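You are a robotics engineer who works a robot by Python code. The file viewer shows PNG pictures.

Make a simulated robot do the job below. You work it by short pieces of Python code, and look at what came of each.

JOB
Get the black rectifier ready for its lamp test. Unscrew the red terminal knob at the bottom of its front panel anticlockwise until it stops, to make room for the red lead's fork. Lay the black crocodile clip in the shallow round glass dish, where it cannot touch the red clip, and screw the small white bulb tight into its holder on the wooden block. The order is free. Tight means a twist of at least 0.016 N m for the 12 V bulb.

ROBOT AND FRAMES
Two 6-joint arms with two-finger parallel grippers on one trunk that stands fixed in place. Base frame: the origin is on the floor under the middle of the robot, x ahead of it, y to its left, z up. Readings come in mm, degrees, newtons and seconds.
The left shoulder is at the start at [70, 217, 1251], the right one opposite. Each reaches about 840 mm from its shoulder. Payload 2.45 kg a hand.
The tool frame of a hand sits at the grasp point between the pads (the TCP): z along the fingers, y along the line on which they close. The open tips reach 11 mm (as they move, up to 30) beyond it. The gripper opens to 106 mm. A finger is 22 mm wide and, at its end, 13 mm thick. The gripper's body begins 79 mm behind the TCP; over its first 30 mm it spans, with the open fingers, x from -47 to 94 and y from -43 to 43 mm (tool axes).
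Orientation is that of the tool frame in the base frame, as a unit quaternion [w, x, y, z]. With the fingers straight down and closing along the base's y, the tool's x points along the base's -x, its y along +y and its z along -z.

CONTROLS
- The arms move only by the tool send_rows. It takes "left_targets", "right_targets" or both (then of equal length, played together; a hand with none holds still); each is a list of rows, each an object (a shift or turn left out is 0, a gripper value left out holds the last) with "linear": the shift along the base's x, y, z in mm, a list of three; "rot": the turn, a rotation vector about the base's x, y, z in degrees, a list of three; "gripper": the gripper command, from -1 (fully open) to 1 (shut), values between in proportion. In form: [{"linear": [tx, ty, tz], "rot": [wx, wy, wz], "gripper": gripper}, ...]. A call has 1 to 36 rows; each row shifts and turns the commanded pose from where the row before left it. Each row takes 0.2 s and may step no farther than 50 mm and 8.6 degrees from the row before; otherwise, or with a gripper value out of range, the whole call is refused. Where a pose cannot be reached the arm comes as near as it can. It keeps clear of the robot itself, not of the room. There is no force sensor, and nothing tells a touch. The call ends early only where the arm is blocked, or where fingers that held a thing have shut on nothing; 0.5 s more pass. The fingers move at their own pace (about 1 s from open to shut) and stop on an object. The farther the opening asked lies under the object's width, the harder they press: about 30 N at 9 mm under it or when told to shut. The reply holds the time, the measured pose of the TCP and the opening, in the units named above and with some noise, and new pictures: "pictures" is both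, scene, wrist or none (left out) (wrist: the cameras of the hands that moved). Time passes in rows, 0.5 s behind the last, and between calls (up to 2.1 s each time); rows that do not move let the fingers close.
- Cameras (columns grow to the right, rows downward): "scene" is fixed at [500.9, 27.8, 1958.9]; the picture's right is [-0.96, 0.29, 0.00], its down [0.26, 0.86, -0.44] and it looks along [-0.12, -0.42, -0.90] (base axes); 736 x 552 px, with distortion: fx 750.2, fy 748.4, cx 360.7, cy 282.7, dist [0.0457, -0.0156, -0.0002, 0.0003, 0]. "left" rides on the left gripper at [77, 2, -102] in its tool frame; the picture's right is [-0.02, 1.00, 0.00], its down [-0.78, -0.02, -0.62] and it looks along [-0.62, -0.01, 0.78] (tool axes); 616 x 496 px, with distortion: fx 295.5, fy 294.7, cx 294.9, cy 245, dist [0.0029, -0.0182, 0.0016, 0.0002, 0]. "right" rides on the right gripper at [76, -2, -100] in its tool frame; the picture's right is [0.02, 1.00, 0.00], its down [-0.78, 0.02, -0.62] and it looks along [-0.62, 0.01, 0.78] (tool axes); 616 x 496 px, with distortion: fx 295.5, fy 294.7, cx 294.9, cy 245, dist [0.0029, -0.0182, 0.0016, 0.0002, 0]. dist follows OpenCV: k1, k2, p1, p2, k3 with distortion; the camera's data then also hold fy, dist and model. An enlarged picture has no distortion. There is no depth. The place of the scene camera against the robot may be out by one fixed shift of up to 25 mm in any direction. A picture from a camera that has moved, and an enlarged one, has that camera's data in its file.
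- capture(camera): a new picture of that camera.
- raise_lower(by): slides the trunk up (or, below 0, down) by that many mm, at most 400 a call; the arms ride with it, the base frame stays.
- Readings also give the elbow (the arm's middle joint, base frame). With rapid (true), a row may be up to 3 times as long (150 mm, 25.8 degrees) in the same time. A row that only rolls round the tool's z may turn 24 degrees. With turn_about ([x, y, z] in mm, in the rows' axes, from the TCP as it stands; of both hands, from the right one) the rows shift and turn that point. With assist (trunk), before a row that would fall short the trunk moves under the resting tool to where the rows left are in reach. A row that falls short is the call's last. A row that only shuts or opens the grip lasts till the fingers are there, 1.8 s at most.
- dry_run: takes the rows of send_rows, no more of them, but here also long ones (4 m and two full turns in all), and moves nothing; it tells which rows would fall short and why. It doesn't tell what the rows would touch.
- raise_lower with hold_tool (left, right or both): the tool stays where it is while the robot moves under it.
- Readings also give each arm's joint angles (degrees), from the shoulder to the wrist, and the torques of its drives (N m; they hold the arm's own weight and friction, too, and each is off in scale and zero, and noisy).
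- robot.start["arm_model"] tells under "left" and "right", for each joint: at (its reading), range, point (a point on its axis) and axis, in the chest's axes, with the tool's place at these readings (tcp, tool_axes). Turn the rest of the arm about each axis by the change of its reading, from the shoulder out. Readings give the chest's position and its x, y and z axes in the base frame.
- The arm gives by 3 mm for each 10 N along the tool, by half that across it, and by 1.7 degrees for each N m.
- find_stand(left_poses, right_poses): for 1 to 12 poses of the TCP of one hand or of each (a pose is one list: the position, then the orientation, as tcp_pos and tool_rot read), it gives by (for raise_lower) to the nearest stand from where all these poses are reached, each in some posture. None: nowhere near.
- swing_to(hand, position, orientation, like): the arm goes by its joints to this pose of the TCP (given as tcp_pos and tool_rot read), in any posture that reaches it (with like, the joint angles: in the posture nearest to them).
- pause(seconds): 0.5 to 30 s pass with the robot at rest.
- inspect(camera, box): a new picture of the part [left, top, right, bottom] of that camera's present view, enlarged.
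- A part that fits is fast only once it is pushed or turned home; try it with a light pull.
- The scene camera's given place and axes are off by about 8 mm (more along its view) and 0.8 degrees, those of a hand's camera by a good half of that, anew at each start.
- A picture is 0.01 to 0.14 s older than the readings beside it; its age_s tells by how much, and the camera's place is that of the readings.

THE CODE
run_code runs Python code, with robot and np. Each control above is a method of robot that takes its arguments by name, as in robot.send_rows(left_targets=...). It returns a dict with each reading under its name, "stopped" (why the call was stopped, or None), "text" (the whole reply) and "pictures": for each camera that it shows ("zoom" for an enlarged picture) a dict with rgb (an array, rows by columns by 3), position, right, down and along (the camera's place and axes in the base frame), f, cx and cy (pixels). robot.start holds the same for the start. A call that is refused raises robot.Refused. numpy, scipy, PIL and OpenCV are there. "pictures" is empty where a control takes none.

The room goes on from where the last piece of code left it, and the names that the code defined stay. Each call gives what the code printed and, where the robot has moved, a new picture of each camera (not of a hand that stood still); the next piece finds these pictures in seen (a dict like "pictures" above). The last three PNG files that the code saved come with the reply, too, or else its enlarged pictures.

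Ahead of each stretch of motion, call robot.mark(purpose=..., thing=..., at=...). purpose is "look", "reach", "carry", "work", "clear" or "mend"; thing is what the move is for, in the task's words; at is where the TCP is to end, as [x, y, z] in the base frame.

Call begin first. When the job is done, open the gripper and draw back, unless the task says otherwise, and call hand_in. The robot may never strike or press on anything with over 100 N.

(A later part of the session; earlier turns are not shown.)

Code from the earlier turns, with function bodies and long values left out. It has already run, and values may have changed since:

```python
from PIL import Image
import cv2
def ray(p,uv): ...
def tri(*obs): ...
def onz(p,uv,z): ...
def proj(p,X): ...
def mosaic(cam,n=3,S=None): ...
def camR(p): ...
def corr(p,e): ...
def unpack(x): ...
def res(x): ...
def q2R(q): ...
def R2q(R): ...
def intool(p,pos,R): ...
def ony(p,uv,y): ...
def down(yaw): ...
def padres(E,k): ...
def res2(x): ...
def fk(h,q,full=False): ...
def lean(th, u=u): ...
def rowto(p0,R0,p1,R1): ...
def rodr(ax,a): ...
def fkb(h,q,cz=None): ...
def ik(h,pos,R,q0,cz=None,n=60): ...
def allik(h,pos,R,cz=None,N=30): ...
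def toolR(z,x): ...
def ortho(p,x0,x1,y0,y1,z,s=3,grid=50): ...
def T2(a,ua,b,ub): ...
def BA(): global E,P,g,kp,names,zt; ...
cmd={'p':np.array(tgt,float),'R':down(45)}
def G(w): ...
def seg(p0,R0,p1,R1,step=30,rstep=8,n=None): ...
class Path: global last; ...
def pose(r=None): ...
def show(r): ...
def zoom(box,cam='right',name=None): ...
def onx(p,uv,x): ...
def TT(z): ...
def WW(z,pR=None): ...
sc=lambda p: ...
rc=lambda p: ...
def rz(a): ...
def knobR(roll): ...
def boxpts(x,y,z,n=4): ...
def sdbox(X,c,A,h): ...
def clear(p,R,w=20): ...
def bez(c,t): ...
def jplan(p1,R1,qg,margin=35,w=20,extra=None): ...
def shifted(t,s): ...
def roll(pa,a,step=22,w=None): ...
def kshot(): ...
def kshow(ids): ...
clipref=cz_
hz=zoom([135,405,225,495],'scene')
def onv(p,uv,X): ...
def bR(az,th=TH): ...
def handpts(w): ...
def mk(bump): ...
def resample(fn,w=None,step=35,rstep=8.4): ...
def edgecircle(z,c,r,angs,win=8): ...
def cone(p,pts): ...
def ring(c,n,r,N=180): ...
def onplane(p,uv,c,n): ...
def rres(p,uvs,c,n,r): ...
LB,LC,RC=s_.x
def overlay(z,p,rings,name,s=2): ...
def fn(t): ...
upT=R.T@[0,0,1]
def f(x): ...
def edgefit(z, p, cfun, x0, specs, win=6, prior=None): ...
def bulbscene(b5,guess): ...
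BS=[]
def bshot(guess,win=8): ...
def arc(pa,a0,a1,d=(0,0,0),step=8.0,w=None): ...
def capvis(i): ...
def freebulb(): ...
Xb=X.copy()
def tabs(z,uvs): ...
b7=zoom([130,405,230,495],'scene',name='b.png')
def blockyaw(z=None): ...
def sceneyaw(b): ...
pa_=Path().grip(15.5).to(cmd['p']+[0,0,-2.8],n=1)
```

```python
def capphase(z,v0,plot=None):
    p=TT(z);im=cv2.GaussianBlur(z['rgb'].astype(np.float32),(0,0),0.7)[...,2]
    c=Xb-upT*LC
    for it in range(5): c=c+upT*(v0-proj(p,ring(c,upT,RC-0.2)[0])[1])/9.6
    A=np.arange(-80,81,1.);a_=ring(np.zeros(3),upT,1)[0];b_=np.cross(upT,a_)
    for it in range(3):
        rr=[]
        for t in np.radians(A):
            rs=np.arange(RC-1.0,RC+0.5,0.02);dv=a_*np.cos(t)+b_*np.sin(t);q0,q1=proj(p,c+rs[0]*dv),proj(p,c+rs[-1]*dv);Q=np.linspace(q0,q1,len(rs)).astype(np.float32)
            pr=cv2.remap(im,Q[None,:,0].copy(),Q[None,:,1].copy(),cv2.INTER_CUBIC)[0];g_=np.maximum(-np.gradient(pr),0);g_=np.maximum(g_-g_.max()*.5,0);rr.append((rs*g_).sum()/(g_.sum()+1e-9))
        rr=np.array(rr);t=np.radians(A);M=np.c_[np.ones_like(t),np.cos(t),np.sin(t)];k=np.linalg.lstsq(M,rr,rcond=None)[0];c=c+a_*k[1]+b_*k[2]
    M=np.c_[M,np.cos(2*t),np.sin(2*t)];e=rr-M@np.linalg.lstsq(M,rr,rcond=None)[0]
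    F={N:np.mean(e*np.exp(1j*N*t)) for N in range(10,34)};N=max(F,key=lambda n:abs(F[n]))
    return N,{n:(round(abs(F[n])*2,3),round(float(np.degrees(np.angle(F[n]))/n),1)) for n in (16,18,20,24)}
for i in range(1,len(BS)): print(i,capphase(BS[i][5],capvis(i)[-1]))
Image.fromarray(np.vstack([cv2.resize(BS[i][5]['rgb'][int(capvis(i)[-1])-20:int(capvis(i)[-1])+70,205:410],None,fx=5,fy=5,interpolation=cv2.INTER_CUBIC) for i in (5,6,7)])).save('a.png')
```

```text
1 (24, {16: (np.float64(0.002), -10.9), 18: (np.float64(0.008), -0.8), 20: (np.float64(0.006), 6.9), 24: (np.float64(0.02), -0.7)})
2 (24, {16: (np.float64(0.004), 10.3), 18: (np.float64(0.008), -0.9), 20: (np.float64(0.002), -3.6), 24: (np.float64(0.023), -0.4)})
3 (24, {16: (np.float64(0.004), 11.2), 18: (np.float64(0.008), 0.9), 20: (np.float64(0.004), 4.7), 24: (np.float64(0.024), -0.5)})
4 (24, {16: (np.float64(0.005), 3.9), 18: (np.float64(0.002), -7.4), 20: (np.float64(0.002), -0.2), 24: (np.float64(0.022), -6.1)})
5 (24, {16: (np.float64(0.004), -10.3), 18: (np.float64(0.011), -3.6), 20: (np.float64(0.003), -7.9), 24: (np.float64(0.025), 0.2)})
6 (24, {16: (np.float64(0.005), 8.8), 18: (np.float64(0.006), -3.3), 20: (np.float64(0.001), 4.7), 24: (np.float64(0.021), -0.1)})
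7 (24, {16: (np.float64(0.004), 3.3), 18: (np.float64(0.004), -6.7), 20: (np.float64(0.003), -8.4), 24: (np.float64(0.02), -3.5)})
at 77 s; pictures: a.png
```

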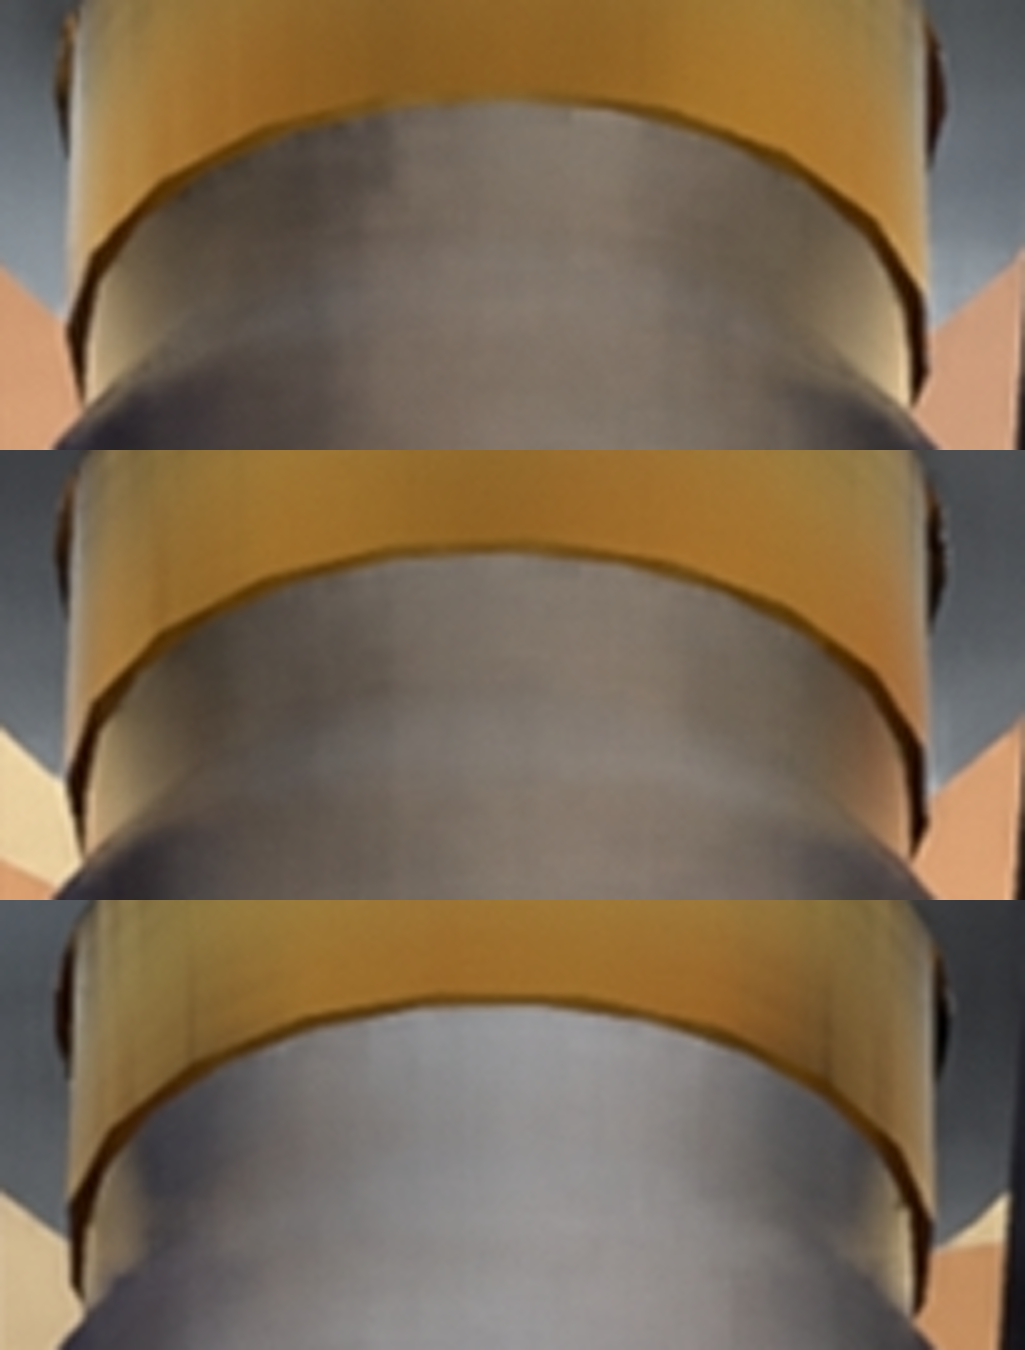

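```python
pa_=arc(Path(),108,103.5,(-0.3,0,-0.4),4);print(pa_.joints()[-1]);pa_.run()
x=bshot([0.5,-1.4,-12.7]);v=capvis(len(BS)-1);print(v,sceneyaw(BS[-1][1]),capphase(BS[-1][5],v[-1]))
cz2=zoom([245,185,315,238],'scene')
Image.fromarray(np.hstack([clipref['rgb'],cz2['rgb']])).save('c.png')
```

```text
[ 68.   -2.4   0.   19.3 -24.6 -83.   80.8   0. ]
t 78.0 stopped None pos [ 699.3 -277.1  925.3] err [1.6 0.4 1.6] [-0.2  0.3 -0.2] gap 18.2 q [66.3, -2.4, 0.0, 23.3, -24.8, -85.2, 79.9] tq [26.73, -0.07, 0.27, 10.98, -0.3, 0.25, 0.08] cz 1249.8
holder-bulb [  0.47  -1.33 -12.78] 0.1 cam implied [0.94 0.76 2.9 ]
[27.8, 141.8, 149.3, 160.8, 165.4, 169.9, 213.6] 35.4 (24, {16: (np.float64(0.003), 7.0), 18: (np.float64(0.002), -6.0), 20: (np.float64(0.005), -8.1), 24: (np.float64(0.022), -0.6)})
at 78 s; pictures: scene, right, b.png, a.png, c.png
```

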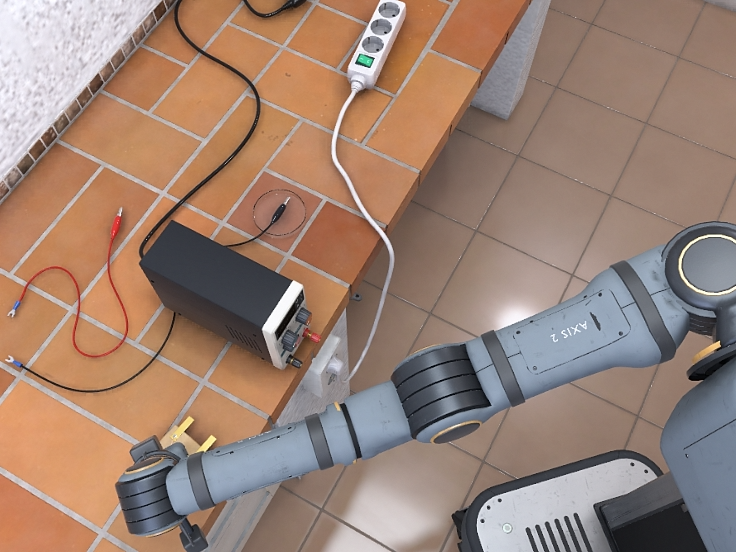

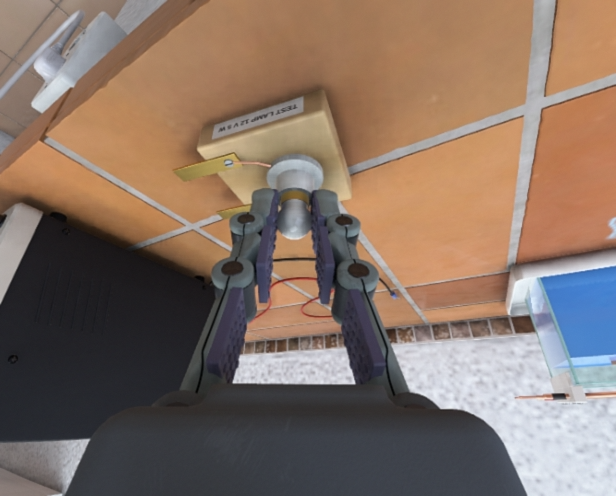

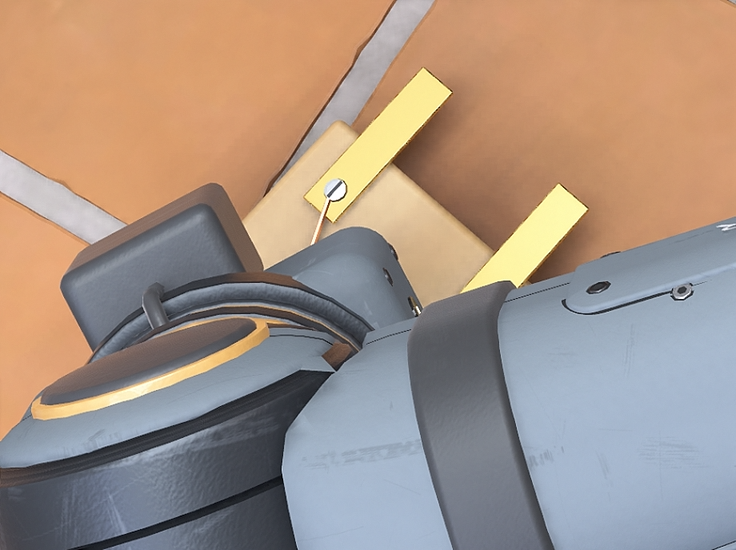

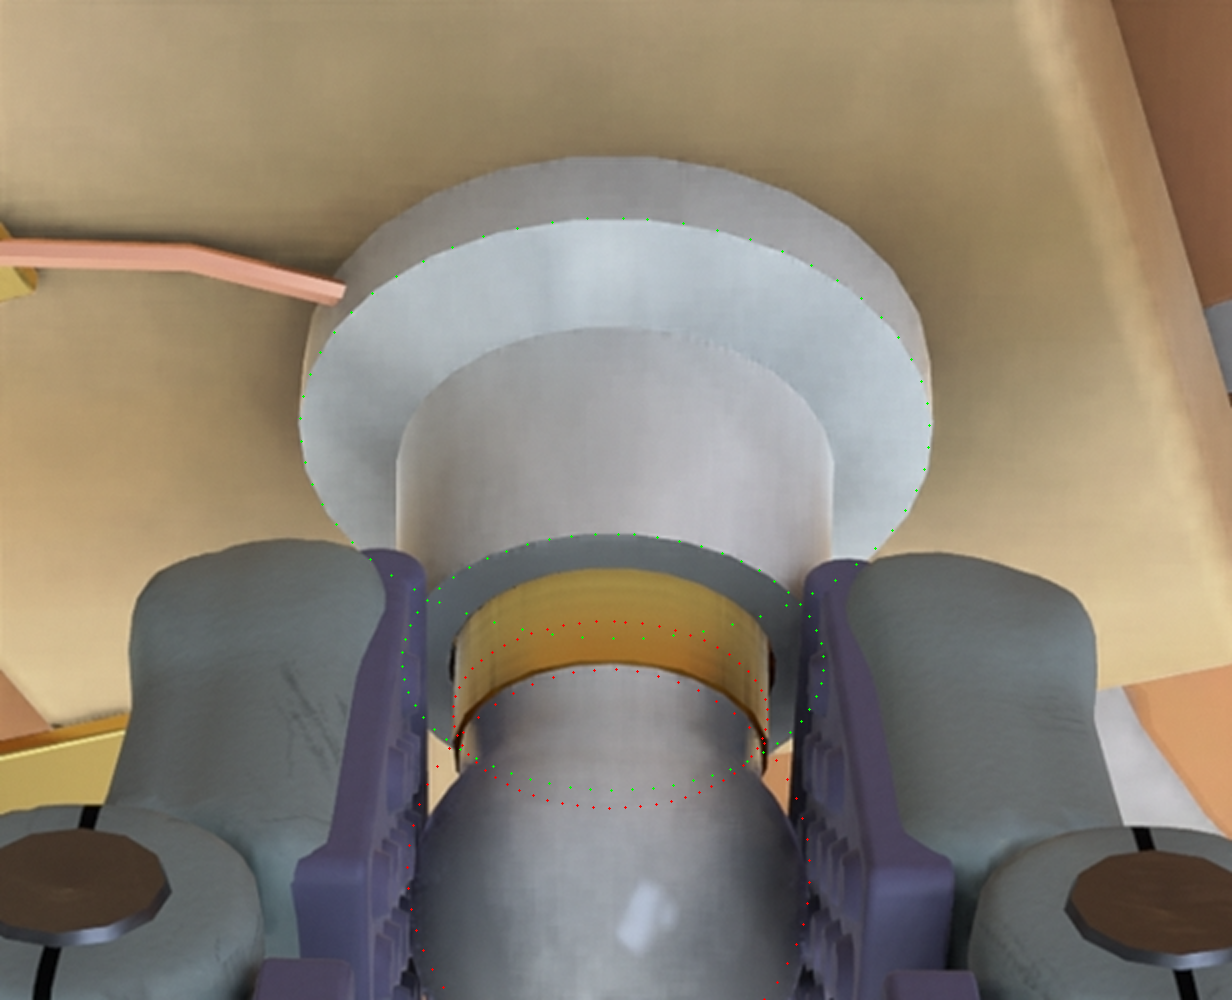

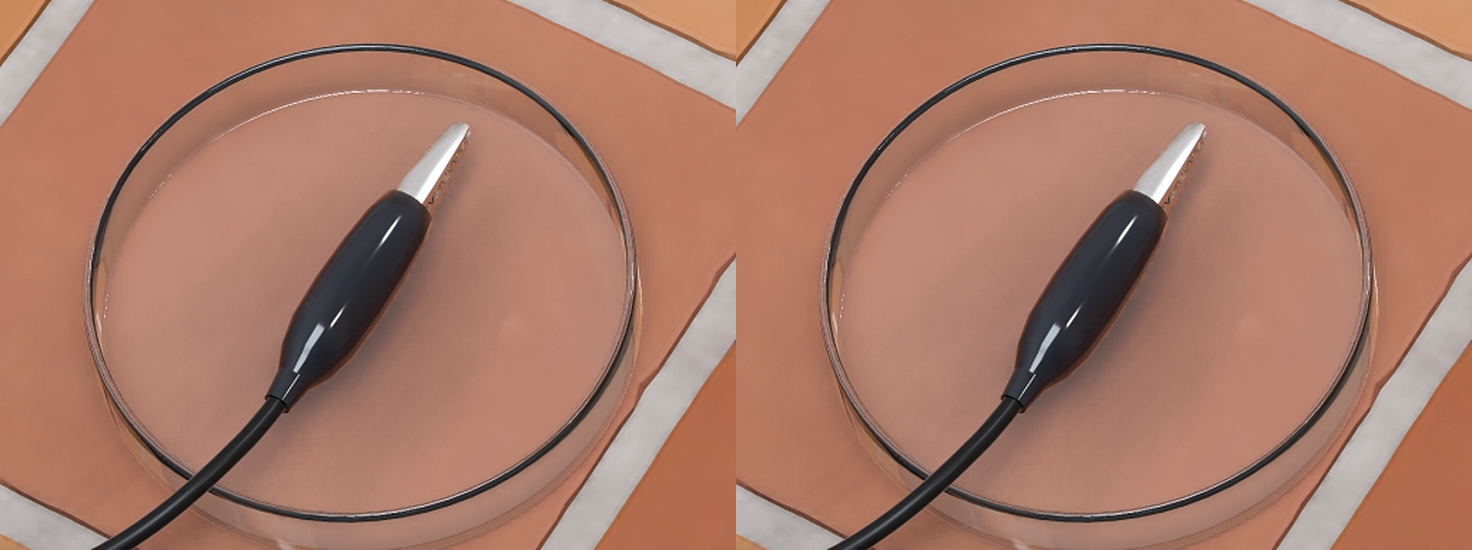

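```python
p,R=cmd['p'].copy(),cmd['R'].copy()
end=p+[-75,45,105]
pa_=Path().grip(34).to(p+[-4,4,12],n=1).to(p+[-12,11,32],n=1,w=106).to(p+[-30,22,60],n=1).to(p+[-55,35,87],n=1).to(end,n=1)
print(pa_.joints());t=robot.dry_run(right_targets=pa_.rows)['text'];print(t)
if t.startswith('every'):
    robot.mark(purpose='clear',thing='small white bulb',at=[float(v) for v in end])
    pa_.run()
    f1=zoom([290,317,340,355],'scene',name='a.png');f2=zoom([130,405,230,495],'scene',name='b.png')
    uv=proj(rc(robot.capture(camera='right')['pictures']['right']),[701,-288,897]);f3=zoom([uv[0]-45,uv[1]-36,uv[0]+45,uv[1]+36]);Image.fromarray(f3['rgb'][::-1,::-1]).save('c.png')
```

```text
[[  67.9   -2.4    0.    19.5  -24.6  -83.1   80.7    0. ]
 [  63.9   -2.8    0.    29.2  -24.8  -88.4   78.7    0. ]
 [  60.4   -3.7    0.    39.2  -25.5  -94.5   76.5    0. ]
 [  56.    -5.2    0.    52.1  -27.3 -102.6   73.4    0. ]
 [  52.1   -7.5    0.    64.1  -30.4 -110.1   70.     0. ]
 [  49.7   -9.5    0.    71.7  -33.4 -114.7   67.4    0. ]]
every row is in reach
t 80.3 stopped None pos [ 623.6 -229.7 1031.6] err [0.9 2.8 2.9] [ 0.1 -0.1 -0.2] gap 105.6 q [49.6, -9.8, 0.0, 72.8, -33.7, -115.3, 67.3] tq [23.7, -1.6, 0.31, 10.07, -0.38, 0.05, 0.08] cz 1249.8
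at 80 s; pictures: scene, right, a.png, b.png, c.png
```

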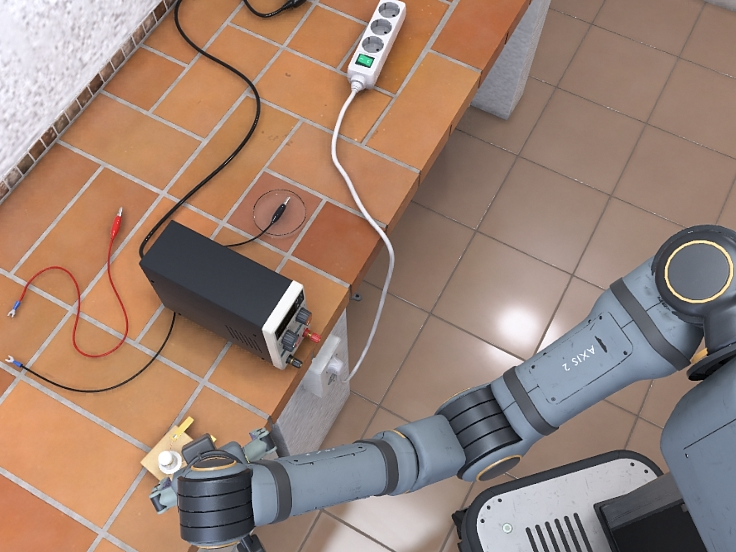

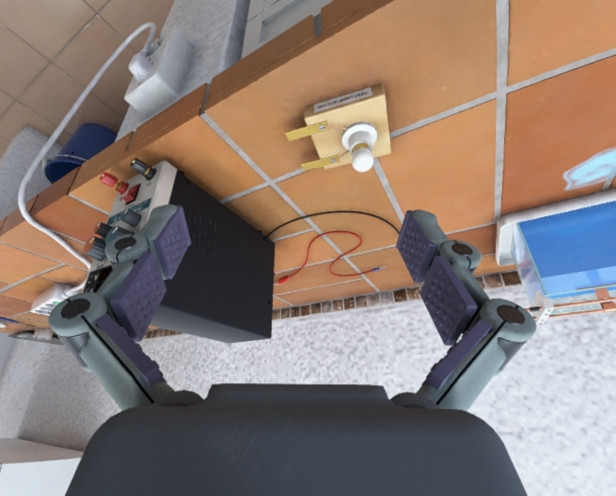

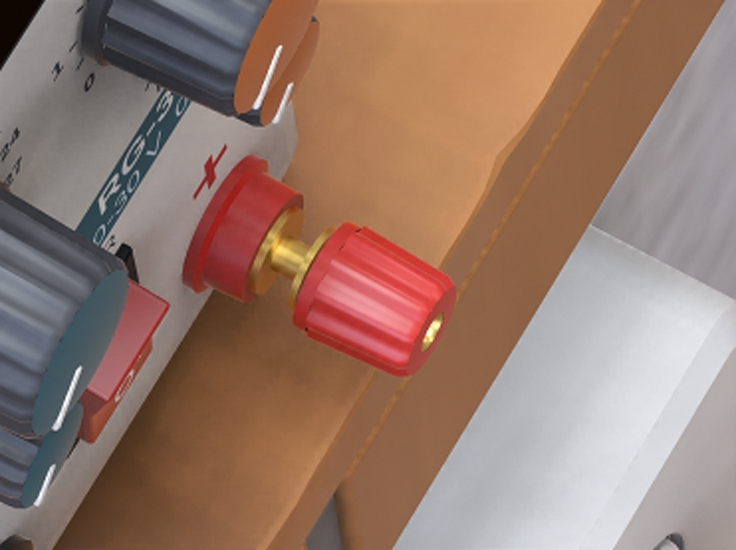

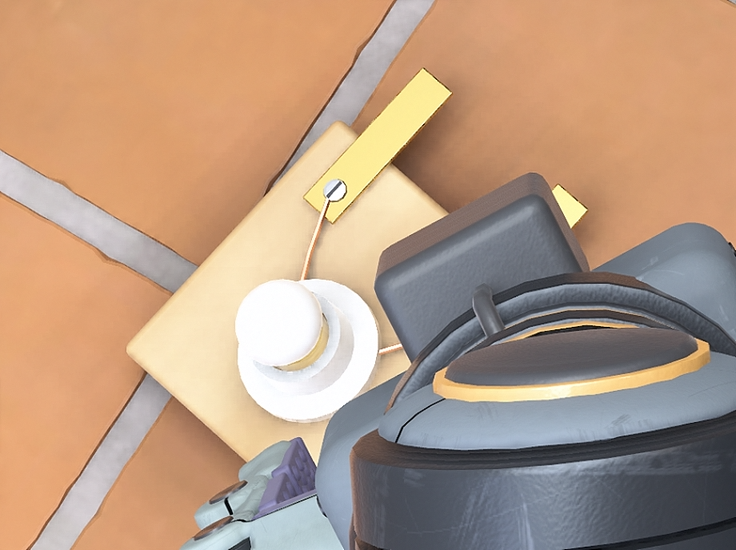

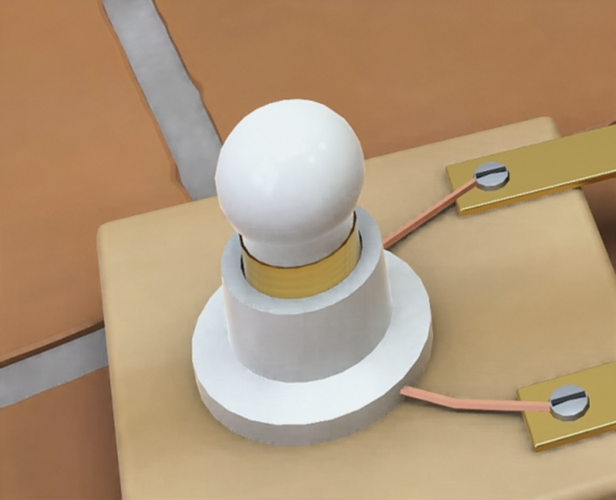

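Request:
hand_in()

```text
Handed in.
```

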